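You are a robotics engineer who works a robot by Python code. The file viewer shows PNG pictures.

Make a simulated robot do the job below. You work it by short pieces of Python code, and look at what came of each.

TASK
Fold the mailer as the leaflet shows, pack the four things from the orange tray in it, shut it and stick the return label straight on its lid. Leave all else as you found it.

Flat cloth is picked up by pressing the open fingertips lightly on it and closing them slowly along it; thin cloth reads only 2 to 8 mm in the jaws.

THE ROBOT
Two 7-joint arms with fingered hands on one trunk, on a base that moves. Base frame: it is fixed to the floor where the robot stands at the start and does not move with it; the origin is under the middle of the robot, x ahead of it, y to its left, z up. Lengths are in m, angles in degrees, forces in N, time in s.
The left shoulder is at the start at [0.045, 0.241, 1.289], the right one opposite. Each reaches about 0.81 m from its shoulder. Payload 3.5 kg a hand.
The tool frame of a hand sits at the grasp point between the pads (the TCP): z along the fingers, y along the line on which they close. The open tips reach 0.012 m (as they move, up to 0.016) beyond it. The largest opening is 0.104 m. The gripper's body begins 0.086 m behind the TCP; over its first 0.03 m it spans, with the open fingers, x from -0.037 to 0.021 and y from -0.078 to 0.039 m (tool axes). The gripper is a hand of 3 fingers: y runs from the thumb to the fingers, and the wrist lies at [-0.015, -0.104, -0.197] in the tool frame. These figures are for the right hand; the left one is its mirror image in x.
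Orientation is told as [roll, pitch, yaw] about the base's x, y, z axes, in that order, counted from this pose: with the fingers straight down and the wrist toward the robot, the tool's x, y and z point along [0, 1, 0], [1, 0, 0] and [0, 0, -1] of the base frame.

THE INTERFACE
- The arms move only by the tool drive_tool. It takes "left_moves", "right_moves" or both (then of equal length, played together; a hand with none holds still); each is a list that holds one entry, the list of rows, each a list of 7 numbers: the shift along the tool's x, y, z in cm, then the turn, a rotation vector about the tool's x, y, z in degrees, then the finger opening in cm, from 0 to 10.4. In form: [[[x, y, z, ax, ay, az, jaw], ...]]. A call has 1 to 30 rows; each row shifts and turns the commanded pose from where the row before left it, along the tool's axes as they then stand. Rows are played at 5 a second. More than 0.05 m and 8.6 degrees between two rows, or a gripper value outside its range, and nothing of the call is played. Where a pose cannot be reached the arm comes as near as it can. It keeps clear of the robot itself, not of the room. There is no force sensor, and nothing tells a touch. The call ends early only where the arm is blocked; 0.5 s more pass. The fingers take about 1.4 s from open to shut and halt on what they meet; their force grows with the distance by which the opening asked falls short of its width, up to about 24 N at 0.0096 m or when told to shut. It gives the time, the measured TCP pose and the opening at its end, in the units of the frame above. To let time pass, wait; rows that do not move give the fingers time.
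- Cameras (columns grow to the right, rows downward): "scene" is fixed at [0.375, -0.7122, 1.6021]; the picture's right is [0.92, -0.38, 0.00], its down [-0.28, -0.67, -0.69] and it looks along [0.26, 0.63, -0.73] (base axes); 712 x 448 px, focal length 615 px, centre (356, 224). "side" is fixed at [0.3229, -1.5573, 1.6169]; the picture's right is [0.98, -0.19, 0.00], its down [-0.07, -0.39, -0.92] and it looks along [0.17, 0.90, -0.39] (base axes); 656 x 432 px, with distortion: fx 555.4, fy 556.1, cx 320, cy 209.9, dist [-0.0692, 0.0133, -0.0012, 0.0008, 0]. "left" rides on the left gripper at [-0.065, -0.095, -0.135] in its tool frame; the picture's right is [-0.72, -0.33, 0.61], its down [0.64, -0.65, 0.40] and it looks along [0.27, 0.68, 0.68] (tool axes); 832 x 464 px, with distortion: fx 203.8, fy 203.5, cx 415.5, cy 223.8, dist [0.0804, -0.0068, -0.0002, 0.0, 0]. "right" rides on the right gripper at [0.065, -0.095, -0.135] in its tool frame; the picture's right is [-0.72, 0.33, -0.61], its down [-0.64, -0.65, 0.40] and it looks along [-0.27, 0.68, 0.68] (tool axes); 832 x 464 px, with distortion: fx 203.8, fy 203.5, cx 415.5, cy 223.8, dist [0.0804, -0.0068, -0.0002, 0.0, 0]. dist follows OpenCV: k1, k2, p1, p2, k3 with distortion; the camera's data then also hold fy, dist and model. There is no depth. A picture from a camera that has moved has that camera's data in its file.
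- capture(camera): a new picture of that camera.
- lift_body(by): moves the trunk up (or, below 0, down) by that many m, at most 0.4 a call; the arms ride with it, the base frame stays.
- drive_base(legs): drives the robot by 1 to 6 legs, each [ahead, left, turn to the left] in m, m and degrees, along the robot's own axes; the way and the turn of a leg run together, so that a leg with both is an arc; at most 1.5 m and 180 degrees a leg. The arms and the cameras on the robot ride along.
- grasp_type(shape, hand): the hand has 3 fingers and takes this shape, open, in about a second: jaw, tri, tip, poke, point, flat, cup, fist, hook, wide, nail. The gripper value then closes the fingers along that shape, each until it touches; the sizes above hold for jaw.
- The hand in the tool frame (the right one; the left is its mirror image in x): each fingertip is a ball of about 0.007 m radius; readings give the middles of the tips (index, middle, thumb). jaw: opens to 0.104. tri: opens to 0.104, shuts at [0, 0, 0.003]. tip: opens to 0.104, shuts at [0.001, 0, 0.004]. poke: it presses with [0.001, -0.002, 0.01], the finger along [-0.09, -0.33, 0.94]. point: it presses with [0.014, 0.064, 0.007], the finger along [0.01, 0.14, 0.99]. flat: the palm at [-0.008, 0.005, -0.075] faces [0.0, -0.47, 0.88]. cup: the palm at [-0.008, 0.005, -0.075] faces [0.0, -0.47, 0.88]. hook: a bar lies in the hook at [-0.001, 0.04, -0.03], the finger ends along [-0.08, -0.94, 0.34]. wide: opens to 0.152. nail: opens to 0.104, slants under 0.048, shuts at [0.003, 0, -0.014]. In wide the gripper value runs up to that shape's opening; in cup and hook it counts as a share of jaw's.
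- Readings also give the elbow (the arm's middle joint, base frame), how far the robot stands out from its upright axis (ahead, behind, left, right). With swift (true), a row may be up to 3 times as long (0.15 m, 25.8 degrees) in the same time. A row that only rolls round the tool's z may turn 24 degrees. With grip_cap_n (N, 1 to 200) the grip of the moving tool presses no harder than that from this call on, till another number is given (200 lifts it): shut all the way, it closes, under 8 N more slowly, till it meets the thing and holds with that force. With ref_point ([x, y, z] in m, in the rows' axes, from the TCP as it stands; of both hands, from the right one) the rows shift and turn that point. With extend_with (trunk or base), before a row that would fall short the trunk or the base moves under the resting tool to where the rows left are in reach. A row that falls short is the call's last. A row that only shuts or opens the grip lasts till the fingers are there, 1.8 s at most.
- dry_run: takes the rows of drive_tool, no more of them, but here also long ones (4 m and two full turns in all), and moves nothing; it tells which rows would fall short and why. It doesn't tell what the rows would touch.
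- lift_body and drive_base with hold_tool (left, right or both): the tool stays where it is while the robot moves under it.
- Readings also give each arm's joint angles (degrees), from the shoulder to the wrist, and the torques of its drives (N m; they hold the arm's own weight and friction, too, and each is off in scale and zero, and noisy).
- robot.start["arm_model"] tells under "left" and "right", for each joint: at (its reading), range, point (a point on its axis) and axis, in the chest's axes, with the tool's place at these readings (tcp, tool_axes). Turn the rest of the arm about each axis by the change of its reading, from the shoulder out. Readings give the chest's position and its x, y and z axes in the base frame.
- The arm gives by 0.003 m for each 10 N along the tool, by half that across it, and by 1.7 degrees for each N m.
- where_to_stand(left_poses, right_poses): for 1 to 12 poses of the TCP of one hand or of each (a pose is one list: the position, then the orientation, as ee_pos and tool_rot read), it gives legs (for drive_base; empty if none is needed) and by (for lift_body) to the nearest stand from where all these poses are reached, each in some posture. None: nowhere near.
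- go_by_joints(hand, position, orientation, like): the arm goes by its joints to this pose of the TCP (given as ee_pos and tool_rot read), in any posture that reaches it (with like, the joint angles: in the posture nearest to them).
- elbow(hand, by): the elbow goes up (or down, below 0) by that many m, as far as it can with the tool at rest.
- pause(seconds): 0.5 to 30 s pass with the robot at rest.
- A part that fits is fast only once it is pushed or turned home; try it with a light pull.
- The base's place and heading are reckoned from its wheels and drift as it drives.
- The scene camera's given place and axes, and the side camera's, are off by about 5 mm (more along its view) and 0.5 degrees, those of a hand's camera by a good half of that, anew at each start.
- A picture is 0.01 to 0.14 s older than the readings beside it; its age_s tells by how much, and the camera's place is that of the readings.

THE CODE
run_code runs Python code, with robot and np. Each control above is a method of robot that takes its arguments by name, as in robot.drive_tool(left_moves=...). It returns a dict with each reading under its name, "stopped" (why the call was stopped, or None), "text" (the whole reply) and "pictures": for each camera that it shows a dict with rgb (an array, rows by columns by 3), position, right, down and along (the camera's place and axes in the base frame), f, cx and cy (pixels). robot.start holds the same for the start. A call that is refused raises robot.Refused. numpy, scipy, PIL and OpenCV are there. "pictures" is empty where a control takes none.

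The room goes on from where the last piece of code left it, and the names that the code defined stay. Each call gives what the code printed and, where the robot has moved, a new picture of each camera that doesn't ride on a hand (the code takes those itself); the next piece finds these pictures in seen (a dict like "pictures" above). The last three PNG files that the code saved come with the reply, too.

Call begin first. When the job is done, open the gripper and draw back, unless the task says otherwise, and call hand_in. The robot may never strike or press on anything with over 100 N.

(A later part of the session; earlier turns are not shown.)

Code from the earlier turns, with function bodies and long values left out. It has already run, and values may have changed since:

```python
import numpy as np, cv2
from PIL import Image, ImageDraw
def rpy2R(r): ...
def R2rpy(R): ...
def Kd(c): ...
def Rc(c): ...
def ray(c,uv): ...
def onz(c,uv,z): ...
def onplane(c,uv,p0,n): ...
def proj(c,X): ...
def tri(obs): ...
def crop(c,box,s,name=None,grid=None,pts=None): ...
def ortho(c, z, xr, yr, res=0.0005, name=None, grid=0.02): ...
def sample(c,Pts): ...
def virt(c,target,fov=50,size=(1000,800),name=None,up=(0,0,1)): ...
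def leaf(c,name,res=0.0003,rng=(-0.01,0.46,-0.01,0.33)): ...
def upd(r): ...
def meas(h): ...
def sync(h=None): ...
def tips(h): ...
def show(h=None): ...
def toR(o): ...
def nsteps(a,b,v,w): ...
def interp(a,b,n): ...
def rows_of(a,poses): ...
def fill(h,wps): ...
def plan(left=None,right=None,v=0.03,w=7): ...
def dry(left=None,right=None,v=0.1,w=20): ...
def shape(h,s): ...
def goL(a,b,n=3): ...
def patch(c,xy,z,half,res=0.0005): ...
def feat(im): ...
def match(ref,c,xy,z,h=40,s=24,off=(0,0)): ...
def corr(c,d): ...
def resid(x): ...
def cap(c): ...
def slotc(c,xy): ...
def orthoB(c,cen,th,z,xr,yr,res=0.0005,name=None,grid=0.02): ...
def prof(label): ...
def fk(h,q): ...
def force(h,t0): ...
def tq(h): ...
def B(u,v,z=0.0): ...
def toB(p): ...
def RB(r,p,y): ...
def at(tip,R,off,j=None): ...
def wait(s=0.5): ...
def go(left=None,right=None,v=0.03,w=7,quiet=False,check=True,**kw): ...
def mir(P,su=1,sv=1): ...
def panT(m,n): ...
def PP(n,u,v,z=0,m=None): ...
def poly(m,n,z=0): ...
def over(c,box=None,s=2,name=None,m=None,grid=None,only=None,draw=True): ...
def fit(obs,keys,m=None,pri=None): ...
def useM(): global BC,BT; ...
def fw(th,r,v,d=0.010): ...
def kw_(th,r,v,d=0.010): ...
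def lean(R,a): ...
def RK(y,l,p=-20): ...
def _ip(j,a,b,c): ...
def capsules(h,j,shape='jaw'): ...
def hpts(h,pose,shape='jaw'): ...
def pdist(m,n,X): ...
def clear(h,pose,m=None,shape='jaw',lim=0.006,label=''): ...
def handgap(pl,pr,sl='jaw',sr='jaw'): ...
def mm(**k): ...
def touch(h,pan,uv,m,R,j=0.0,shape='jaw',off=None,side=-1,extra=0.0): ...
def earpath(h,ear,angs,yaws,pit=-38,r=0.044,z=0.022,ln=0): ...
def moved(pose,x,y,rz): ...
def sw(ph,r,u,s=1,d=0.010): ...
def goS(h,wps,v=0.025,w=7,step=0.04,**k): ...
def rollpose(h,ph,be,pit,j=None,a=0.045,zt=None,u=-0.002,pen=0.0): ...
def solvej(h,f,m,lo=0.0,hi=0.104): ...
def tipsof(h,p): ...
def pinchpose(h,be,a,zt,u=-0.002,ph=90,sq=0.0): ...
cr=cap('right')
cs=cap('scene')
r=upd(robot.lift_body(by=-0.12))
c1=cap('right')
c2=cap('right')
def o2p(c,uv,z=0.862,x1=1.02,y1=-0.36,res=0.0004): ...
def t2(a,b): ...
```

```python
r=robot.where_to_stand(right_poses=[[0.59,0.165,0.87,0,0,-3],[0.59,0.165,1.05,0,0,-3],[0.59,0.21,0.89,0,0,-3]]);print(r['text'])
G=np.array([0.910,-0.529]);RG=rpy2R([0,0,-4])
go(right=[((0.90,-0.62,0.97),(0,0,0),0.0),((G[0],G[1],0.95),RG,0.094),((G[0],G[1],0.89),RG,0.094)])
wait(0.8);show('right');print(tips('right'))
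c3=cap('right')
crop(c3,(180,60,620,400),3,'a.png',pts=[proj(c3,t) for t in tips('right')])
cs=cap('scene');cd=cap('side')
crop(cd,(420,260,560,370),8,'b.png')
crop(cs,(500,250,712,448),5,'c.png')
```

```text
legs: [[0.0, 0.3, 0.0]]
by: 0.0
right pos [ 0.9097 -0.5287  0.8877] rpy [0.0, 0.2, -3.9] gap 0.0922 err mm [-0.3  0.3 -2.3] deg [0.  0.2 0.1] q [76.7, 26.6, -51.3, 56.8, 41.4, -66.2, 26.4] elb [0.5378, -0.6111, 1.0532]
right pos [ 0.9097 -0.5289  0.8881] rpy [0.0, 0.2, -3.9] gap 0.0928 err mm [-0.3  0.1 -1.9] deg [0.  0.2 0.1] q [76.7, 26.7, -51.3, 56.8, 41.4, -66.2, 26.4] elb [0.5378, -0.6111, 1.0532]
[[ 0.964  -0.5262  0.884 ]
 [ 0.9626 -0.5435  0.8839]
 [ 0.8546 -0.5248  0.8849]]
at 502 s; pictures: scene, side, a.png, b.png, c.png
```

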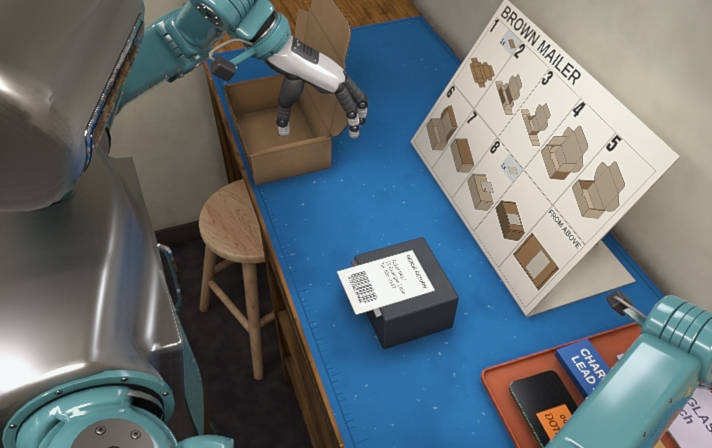

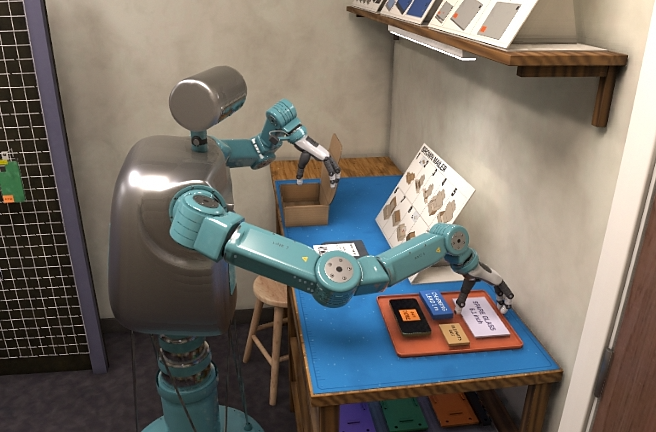

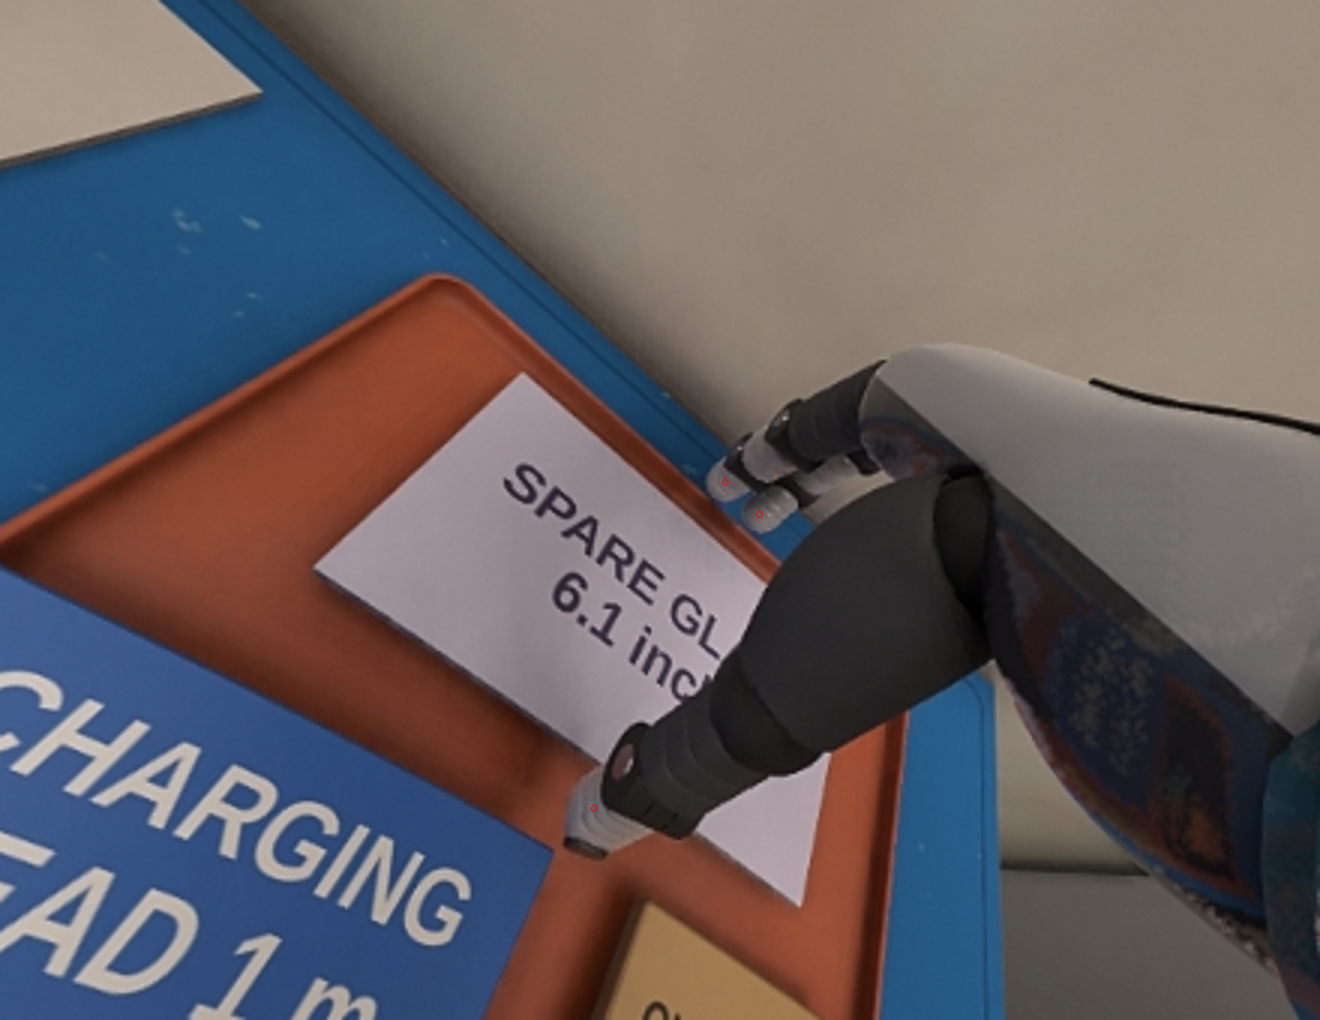

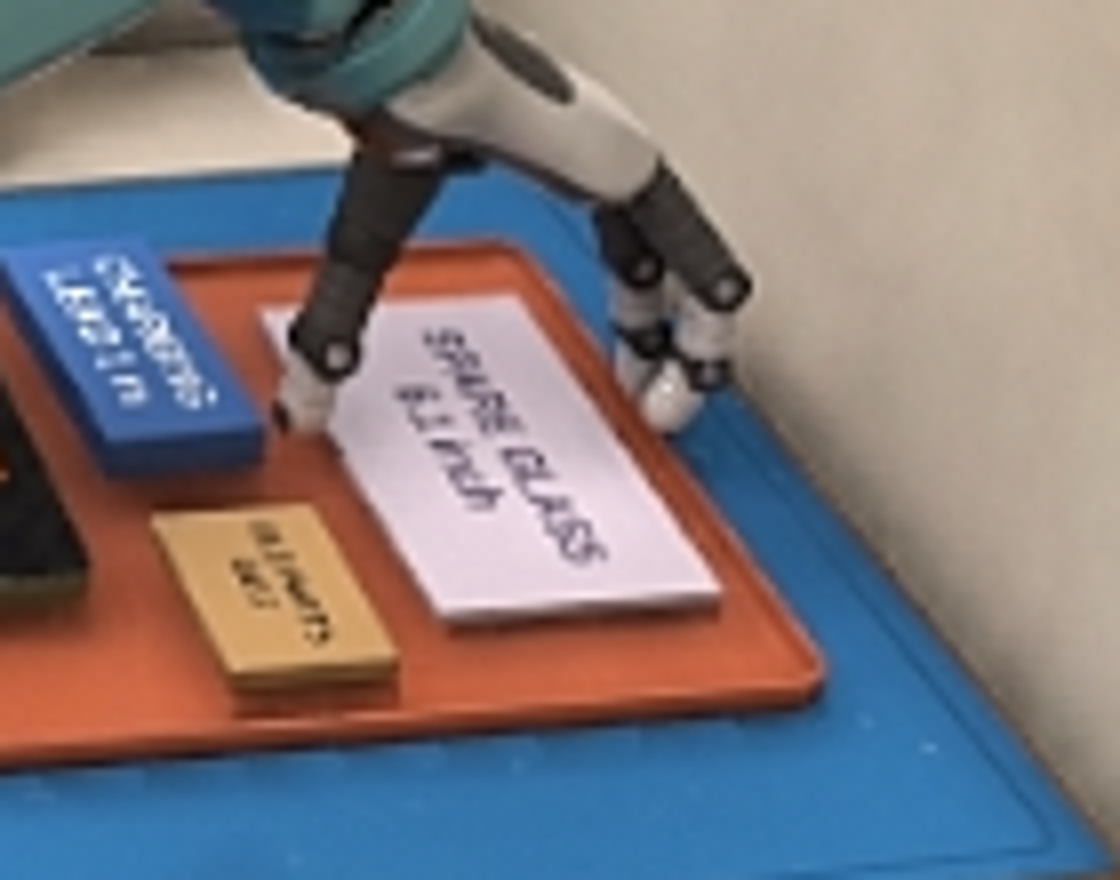

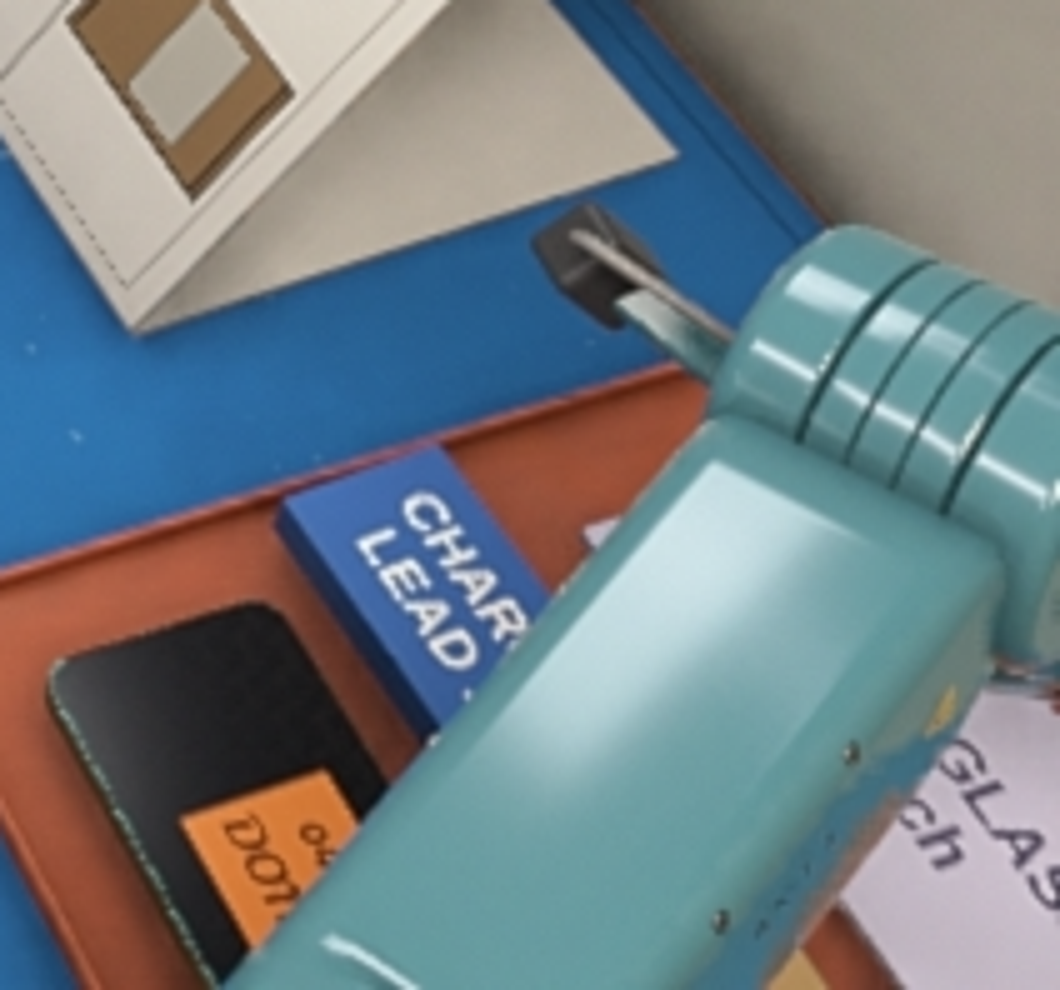

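```python
def cp(p,o=(180,60),s=3): return np.array(p)/s+o-0.5
for n,a,b,c in (('gFL',(220,130),(221,143),(523,373)),('gNL',(206,350),(206,362),(314,569)),('gNR',(616,378),(617,390),(802,906)),('blue',(394,400),(392,432),(551,851)),('tan',(481,412),(481,432),(648,901))):
    print(n,tri([(c1,o2p(c1,a)),(c2,o2p(c2,b)),(c3,cp(c))]), tri([(c2,o2p(c2,b)),(c3,cp(c))])[0])
ortho(c3,0.867,(0.80,1.02),(-0.66,-0.39),0.00025,'a.png',0.01)
crop(c1,(180,130,420,400),4.5,'b.png')
```

```text
gFL (array([ 0.9588, -0.452 ,  0.8685]), [array([0.1, 0.3]), array([-0.1, -0.7]), array([-0.1,  0.3])]) [ 0.9591 -0.452   0.8679]
gNL (array([ 0.8738, -0.4463,  0.8682]), [array([0.1, 0.2]), array([ 0.7, -0.8]), array([-0.6,  0.7])]) [ 0.8739 -0.4462  0.8678]
gNR (array([ 0.863 , -0.606 ,  0.8685]), [array([0.3, 0.2]), array([ 0.2, -1. ]), array([-0.5,  1.1])]) [ 0.8631 -0.6065  0.8682]
blue (array([ 0.8447, -0.5221,  0.8786]), [array([-0.2,  0.4]), array([ 0.6, -1.3]), array([0.1, 0.8])]) [ 0.8447 -0.5222  0.8774]
tan (array([ 0.846 , -0.5537,  0.872 ]), [array([-0. ,  0.4]), array([ 0.4, -1.3]), array([0. , 0.9])]) [ 0.846  -0.5541  0.8709]
at 502 s; pictures: a.png, b.png
```

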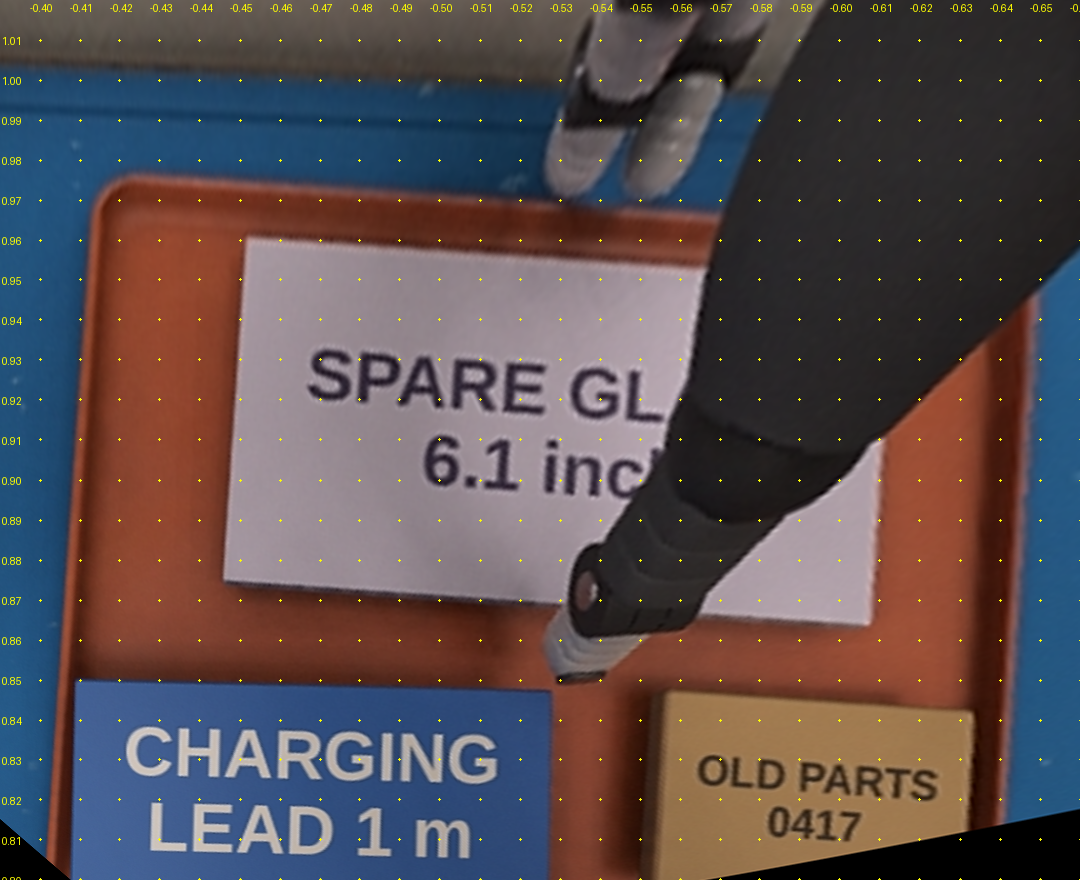

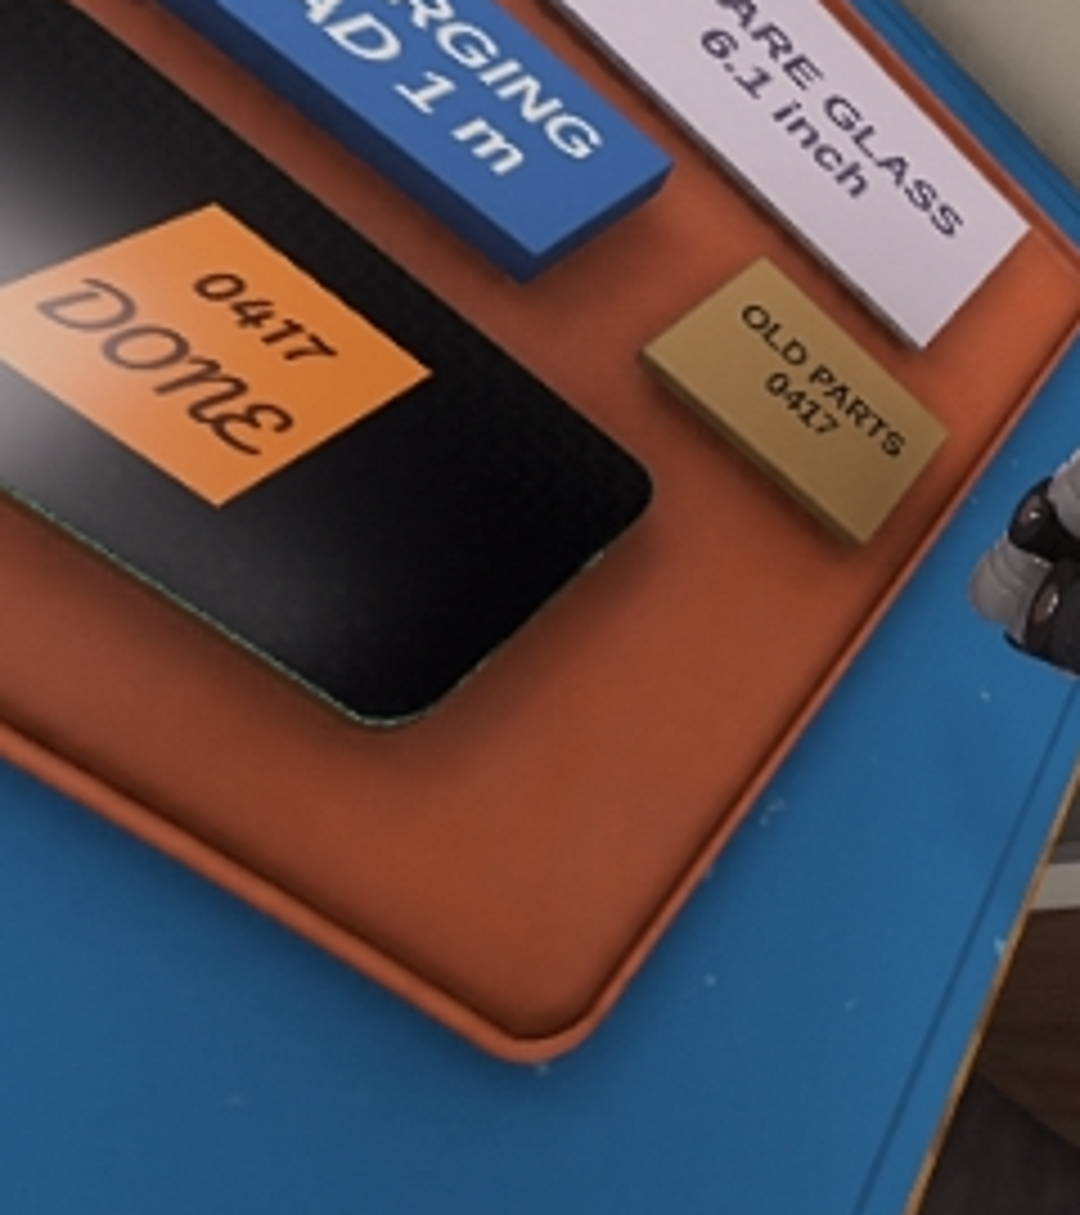

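```python
go(right=[((0.9085,-0.5275,0.885),RG,0.090)]);wait(0.6);t0=tq('right');print(tips('right'))
for z in (0.878,0.874,0.8715):
    go(right=[((0.9085,-0.5275,z),RG,0.090)],v=0.004,quiet=True);wait(0.5);show('right');print(np.round(force('right',t0),1),np.round(tips('right'),4).tolist())
c3=cap('right')
crop(c3,(180,60,620,400),3,'a.png',pts=[proj(c3,t) for t in tips('right')])
cd=cap('side')
crop(cd,(420,260,560,370),8,'b.png')
```

```text
right pos [ 0.9078 -0.5274  0.8833] rpy [0.0, 0.2, -3.9] gap 0.0895 err mm [-0.7  0.1 -1.7] deg [0.  0.2 0.1] q [76.1, 26.7, -51.4, 57.3, 41.0, -65.9, 27.0] elb [0.5361, -0.612, 1.0506]
[[ 0.9605 -0.5247  0.8793]
 [ 0.9592 -0.5416  0.8791]
 [ 0.8549 -0.5231  0.8803]]
right pos [ 0.9094 -0.5268  0.8759] rpy [0.0, 0.2, -3.9] gap 0.0904 err mm [ 0.9  0.7 -2.1] deg [0.  0.2 0.1] q [75.4, 26.5, -51.5, 56.9, 40.7, -65.1, 26.9] elb [0.5364, -0.6087, 1.0464]
[ 0.5  0.3 -0.8] [[0.9622, -0.5243, 0.872], [0.9609, -0.5412, 0.8718], [0.8566, -0.5227, 0.873]]
right pos [ 0.9082 -0.527   0.8717] rpy [0.0, 0.2, -3.9] gap 0.0904 err mm [-0.3  0.5 -2.3] deg [0.  0.2 0.1] q [75.1, 26.5, -51.5, 56.6, 40.6, -64.6, 26.9] elb [0.5345, -0.6113, 1.0469]
[ 0.7 -0.1 -0.7] [[0.961, -0.5245, 0.8678], [0.9597, -0.5414, 0.8676], [0.8554, -0.5229, 0.8688]]
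right pos [ 0.909  -0.527   0.8694] rpy [0.0, 0.2, -3.9] gap 0.0904 err mm [ 0.5  0.5 -2.1] deg [0.  0.2 0.1] q [74.9, 26.4, -51.5, 56.5, 40.5, -64.4, 26.9] elb [0.5355, -0.609, 1.0469]
[ 0.6  0.2 -0.6] [[0.9618, -0.5245, 0.8655], [0.9605, -0.5414, 0.8653], [0.8562, -0.5229, 0.8665]]
at 506 s; pictures: scene, side, a.png, b.png
```

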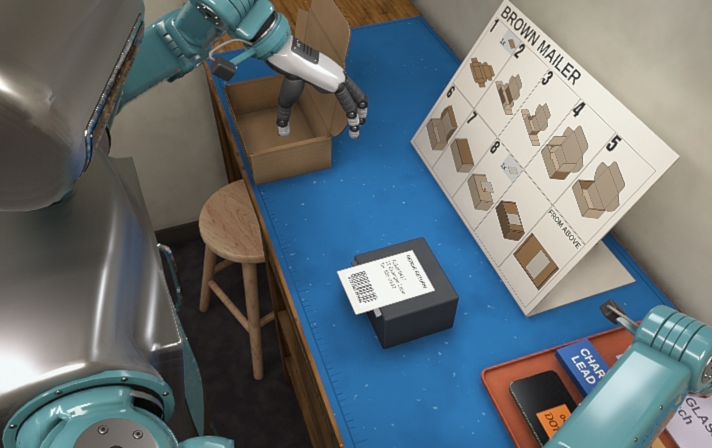

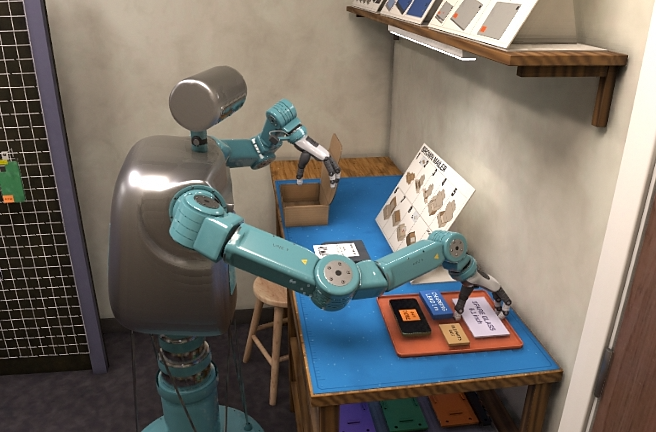

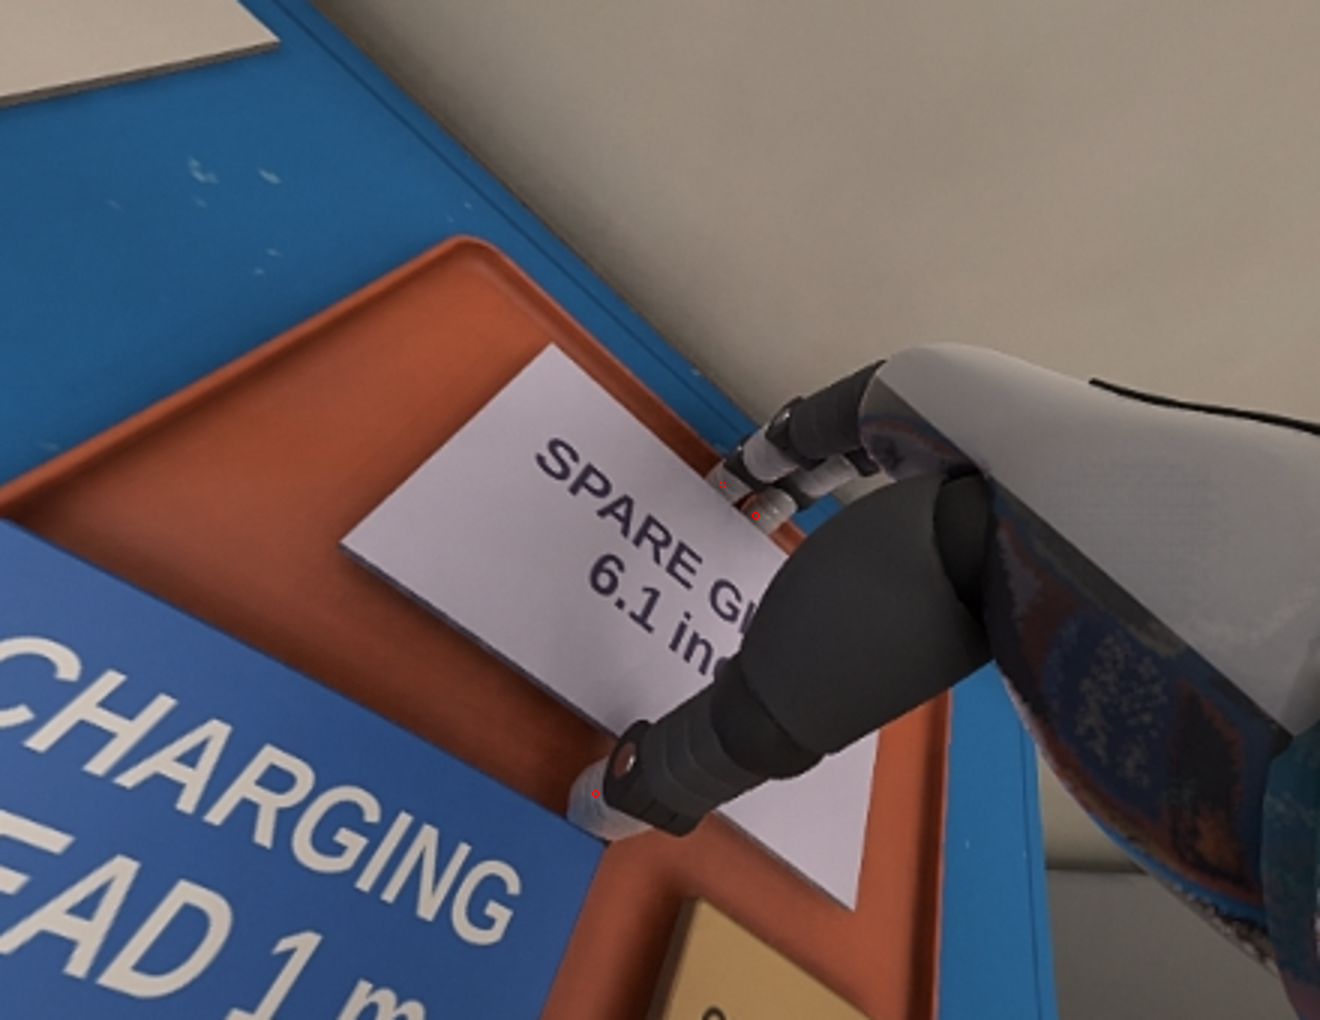

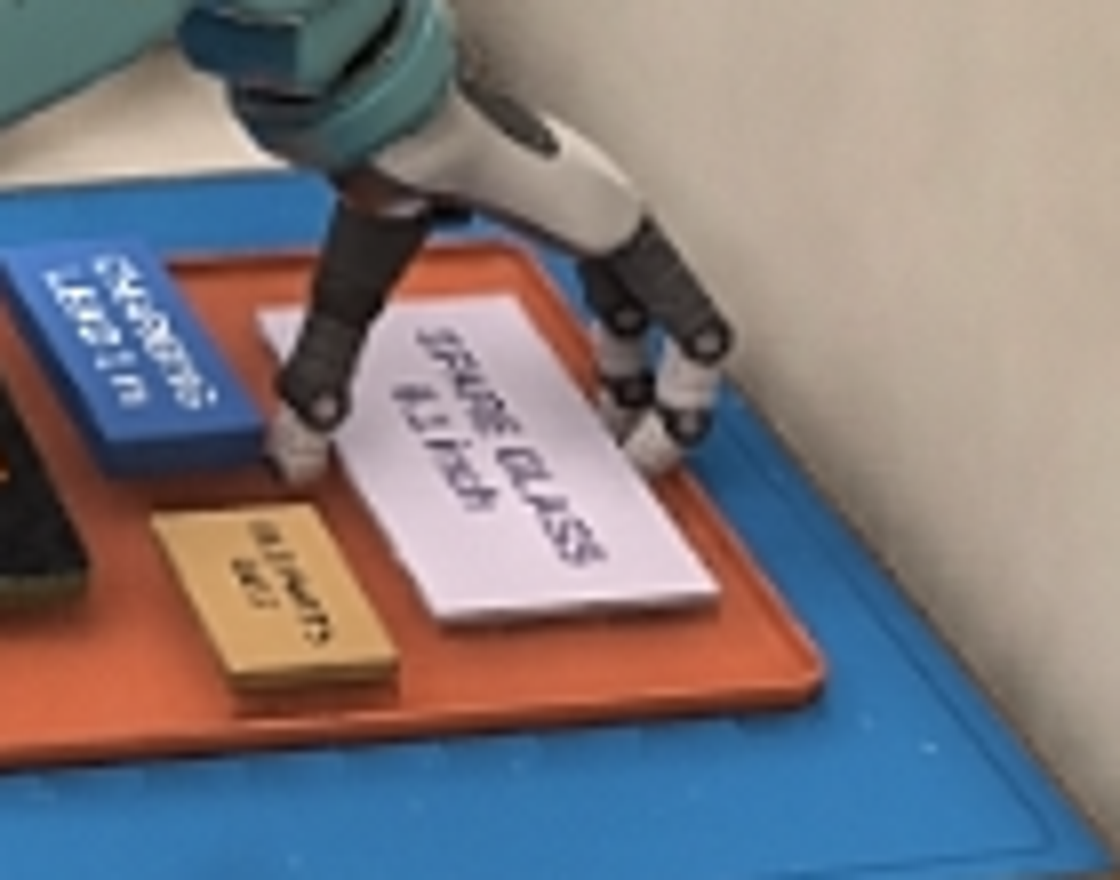

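```python
go(right=[((0.908,-0.5275,0.8705),RG,0.090)],v=0.004)
go(right=[(None,None,0.07)],grip_cap_n=9);wait(0.6);show('right');print(np.round(tips('right'),4).tolist())
c3=cap('right');crop(c3,(180,60,620,400),2.5,'a.png')
go(right=[((0.906,-0.5275,0.895),RG,0.07)],v=0.005);wait(0.5);show('right');print(np.round(tips('right'),4).tolist())
c4=cap('right');crop(c4,(180,60,620,400),2.5,'b.png')
cd=cap('side')
crop(cd,(420,260,560,370),8,'c.png')
```

```text
right pos [ 0.908  -0.5289  0.868 ] rpy [0.0, 0.2, -3.9] gap 0.0904 err mm [ 0.  -1.4 -2.5] deg [0.  0.2 0.1] q [74.8, 26.5, -51.5, 56.6, 40.5, -64.2, 26.9] elb [0.5349, -0.6092, 1.0436]
right pos [ 0.9079 -0.5289  0.868 ] rpy [0.0, 0.2, -3.9] gap 0.0827 err mm [-0.1 -1.4 -2.5] deg [0.  0.2 0.1] q [74.7, 26.5, -51.5, 56.6, 40.5, -64.2, 26.9] elb [0.5348, -0.6076, 1.0447]
right pos [ 0.908  -0.5289  0.868 ] rpy [0.0, 0.2, -3.9] gap 0.083 err mm [ 0.  -1.4 -2.5] deg [0.  0.2 0.1] q [74.8, 26.5, -51.5, 56.6, 40.5, -64.2, 26.9] elb [0.5348, -0.6076, 1.0447]
[[0.9548, -0.5258, 0.8636], [0.9558, -0.5433, 0.8646], [0.8602, -0.526, 0.8652]]
right pos [ 0.9071 -0.5272  0.8919] rpy [0.0, 0.2, -3.9] gap 0.083 err mm [ 1.1  0.3 -3.1] deg [0.  0.2 0.1] q [76.3, 27.3, -50.7, 59.0, 41.0, -67.6, 27.1] elb [0.5356, -0.6152, 1.0515]
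right pos [ 0.9071 -0.5273  0.8916] rpy [0.0, 0.2, -3.9] gap 0.0833 err mm [ 1.1  0.2 -3.4] deg [0.  0.2 0.1] q [76.3, 27.3, -50.7, 58.9, 41.0, -67.6, 27.1] elb [0.5356, -0.6152, 1.0515]
[[0.9539, -0.5242, 0.8872], [0.9549, -0.5417, 0.8882], [0.8587, -0.525, 0.8891]]
at 510 s; pictures: scene, side, a.png, b.png, c.png
```

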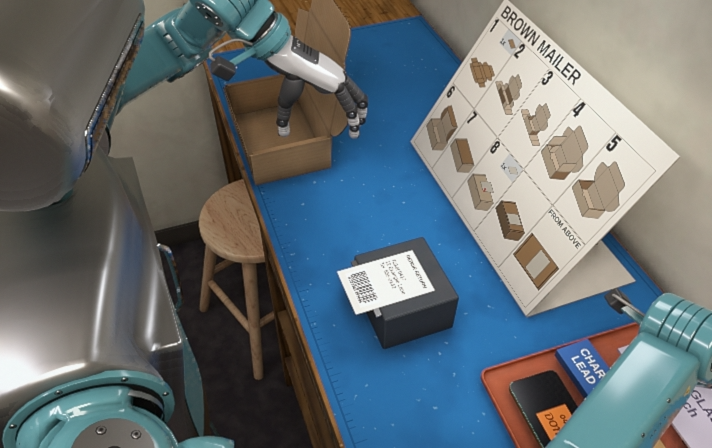

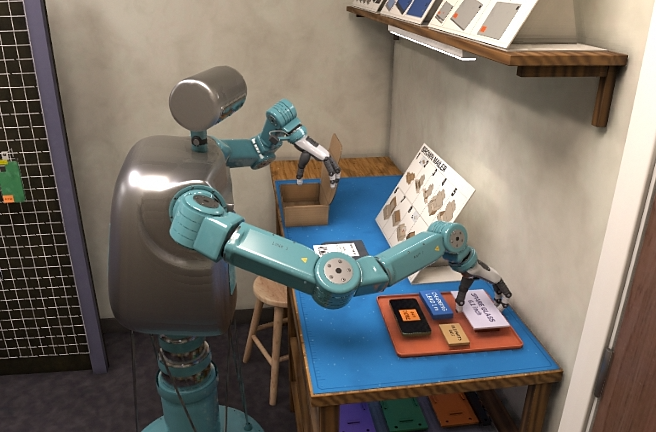

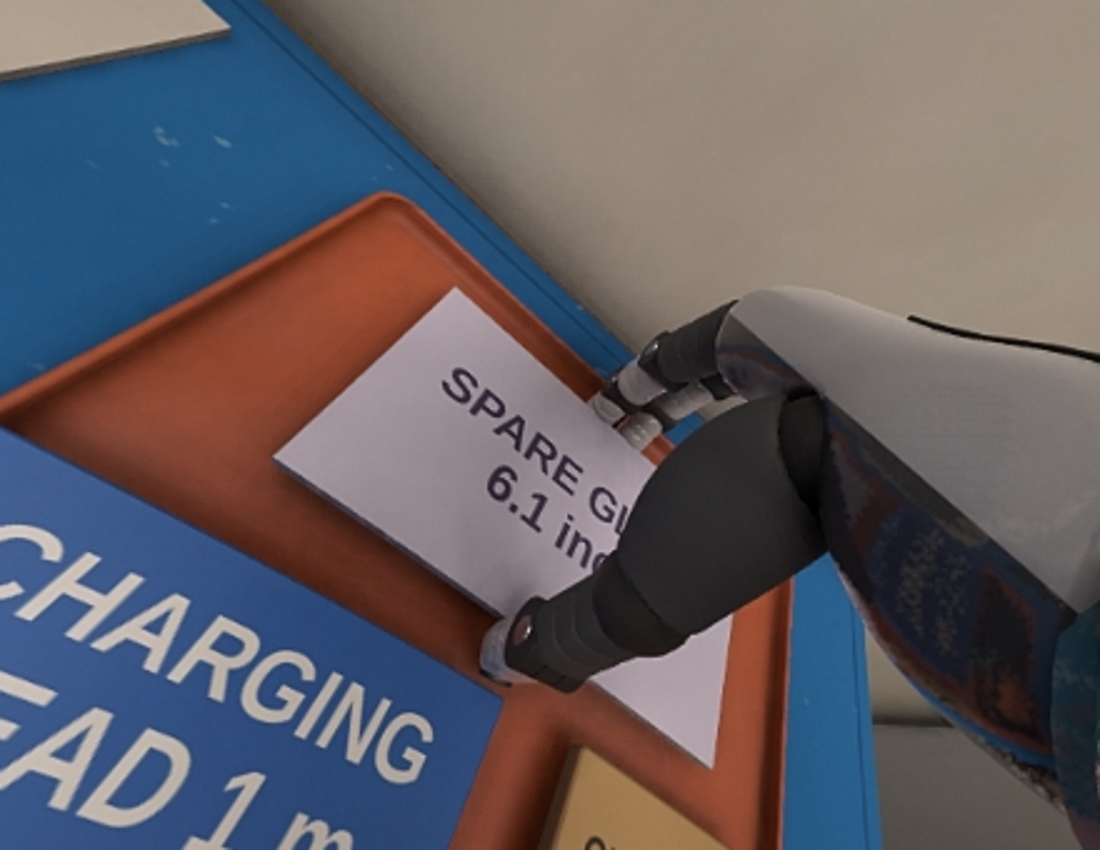

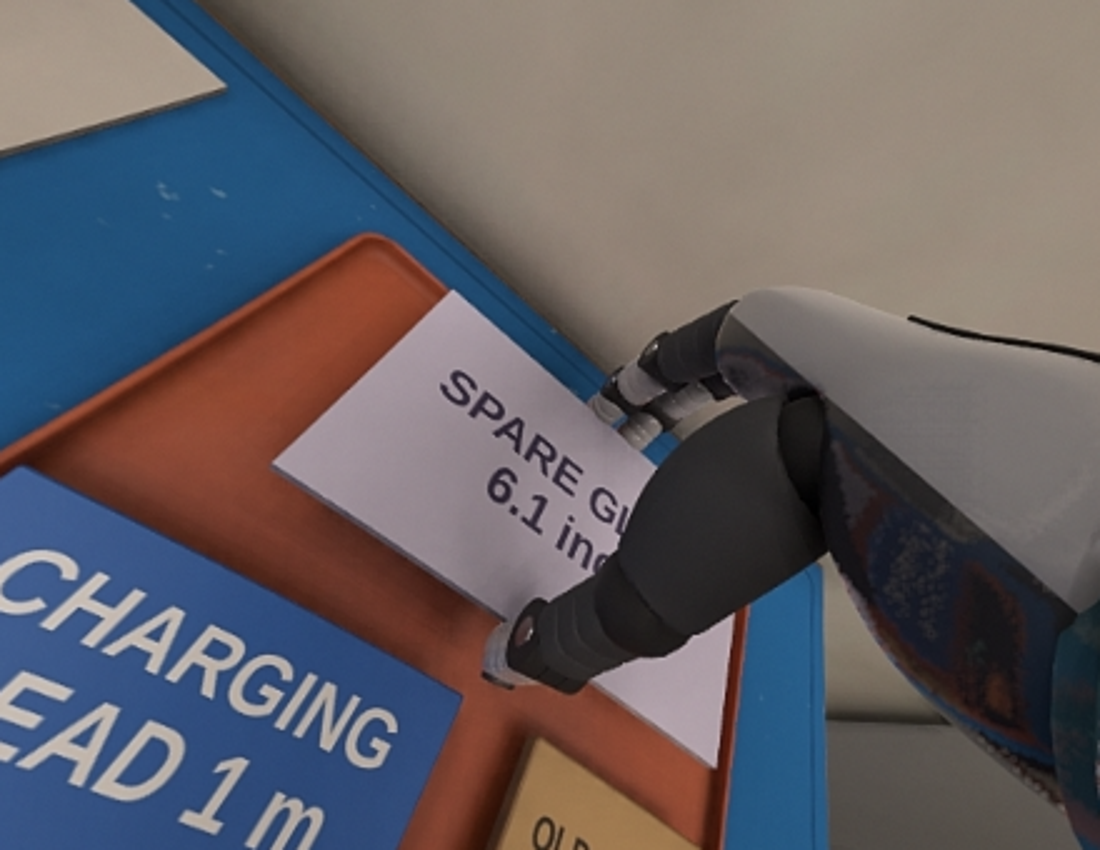

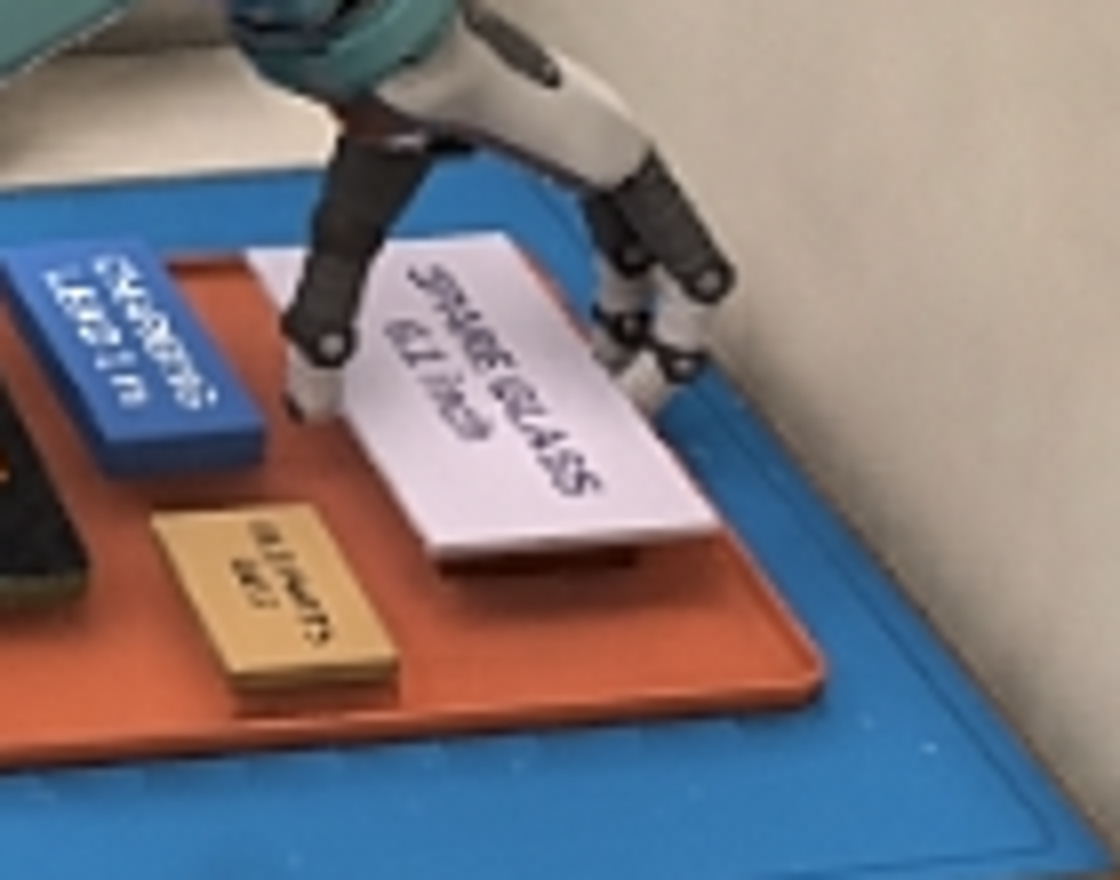

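```python
go(right=[((0.90,-0.53,0.96),RG,None),((0.75,-0.53,1.02),RG,None),((0.62,-0.45,1.03),RG,None)],v=0.025)
go(left=[((0.54,0.06,1.10),(0,0,-50),0.0)])
c4=cap('right');crop(c4,(180,60,620,400),2.5,'a.png')
r=upd(robot.drive_base(legs=[[0,0.32,0]]));sync();print(r['text'])
cl=cap('left');cr=cap('right')
over(cl,None,1.8,'b.png');over(cr,None,1.8,'c.png')
```

```text
right pos [ 0.6201 -0.4489  1.0264] rpy [-0.1, 0.1, -3.9] gap 0.0832 err mm [ 0.1  1.1 -3.6] deg [-0.1  0.1  0.1] q [89.6, 51.1, -58.5, 139.2, 64.5, -107.8, 79.8] elb [0.4841, -0.7168, 1.1214]
left pos [0.5424 0.0592 1.0971] rpy [-0.1, -0.4, -50.1] gap 0.0279 err mm [ 2.4 -0.8 -2.9] deg [-0.4 -0.2 -0.1] q [38.6, 78.3, 12.9, 127.2, 111.9, -91.9, -3.6] elb [0.3212, 0.2818, 1.1098]
time_s: 518.1
left_ee_pos: [0.5372, 0.3719, 1.0967]
left_tool_rot: [0.0, -0.1, -49.9]
left_finger_gap: 0.0
left_shape: jaw
left_fingertips: [[-0.007, 0.0011, 0.0048], [0.0089, 0.0008, 0.0032], [0.001, -0.0027, 0.0008]]
left_joint angles: [38.8, 78.4, 12.5, 127.3, 111.8, -91.9, -3.3]
left_joint torques: [4.45, 8.11, 4.1, -2.09, -0.02, 0.48, 0.12]
left_elbow: [0.3168, 0.5929, 1.1109]
right_ee_pos: [0.6162, -0.1367, 1.0272]
right_tool_rot: [0.0, 0.1, -4.0]
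right_finger_gap: 0.0816
right_shape: jaw
right_fingertips: [[0.0063, 0.0465, 0.0042], [-0.0107, 0.0472, 0.0037], [0.0003, -0.0482, 0.0029]]
right_joint angles: [89.5, 51.2, -58.4, 139.1, 64.6, -107.7, 79.7]
right_joint torques: [6.67, 0.88, 5.34, -0.65, -0.34, 0.25, -0.01]
right_elbow: [0.4765, -0.4013, 1.1215]
trunk travel left (down, up): [-0.244, 0.51]
robot x, y, heading: [0.1882, 0.0528, 0.3]
stands out: [0.503, 0.24, 0.608, 0.532]
chest position: [0.2483, 0.0557, 1.15]
chest axes: [[0.9843, 0.0058, -0.1767], [-0.0058, 1.0, 0.0006], [0.1767, 0.0005, 0.9843]]
at 518 s; pictures: scene, side, a.png, b.png, c.png
```

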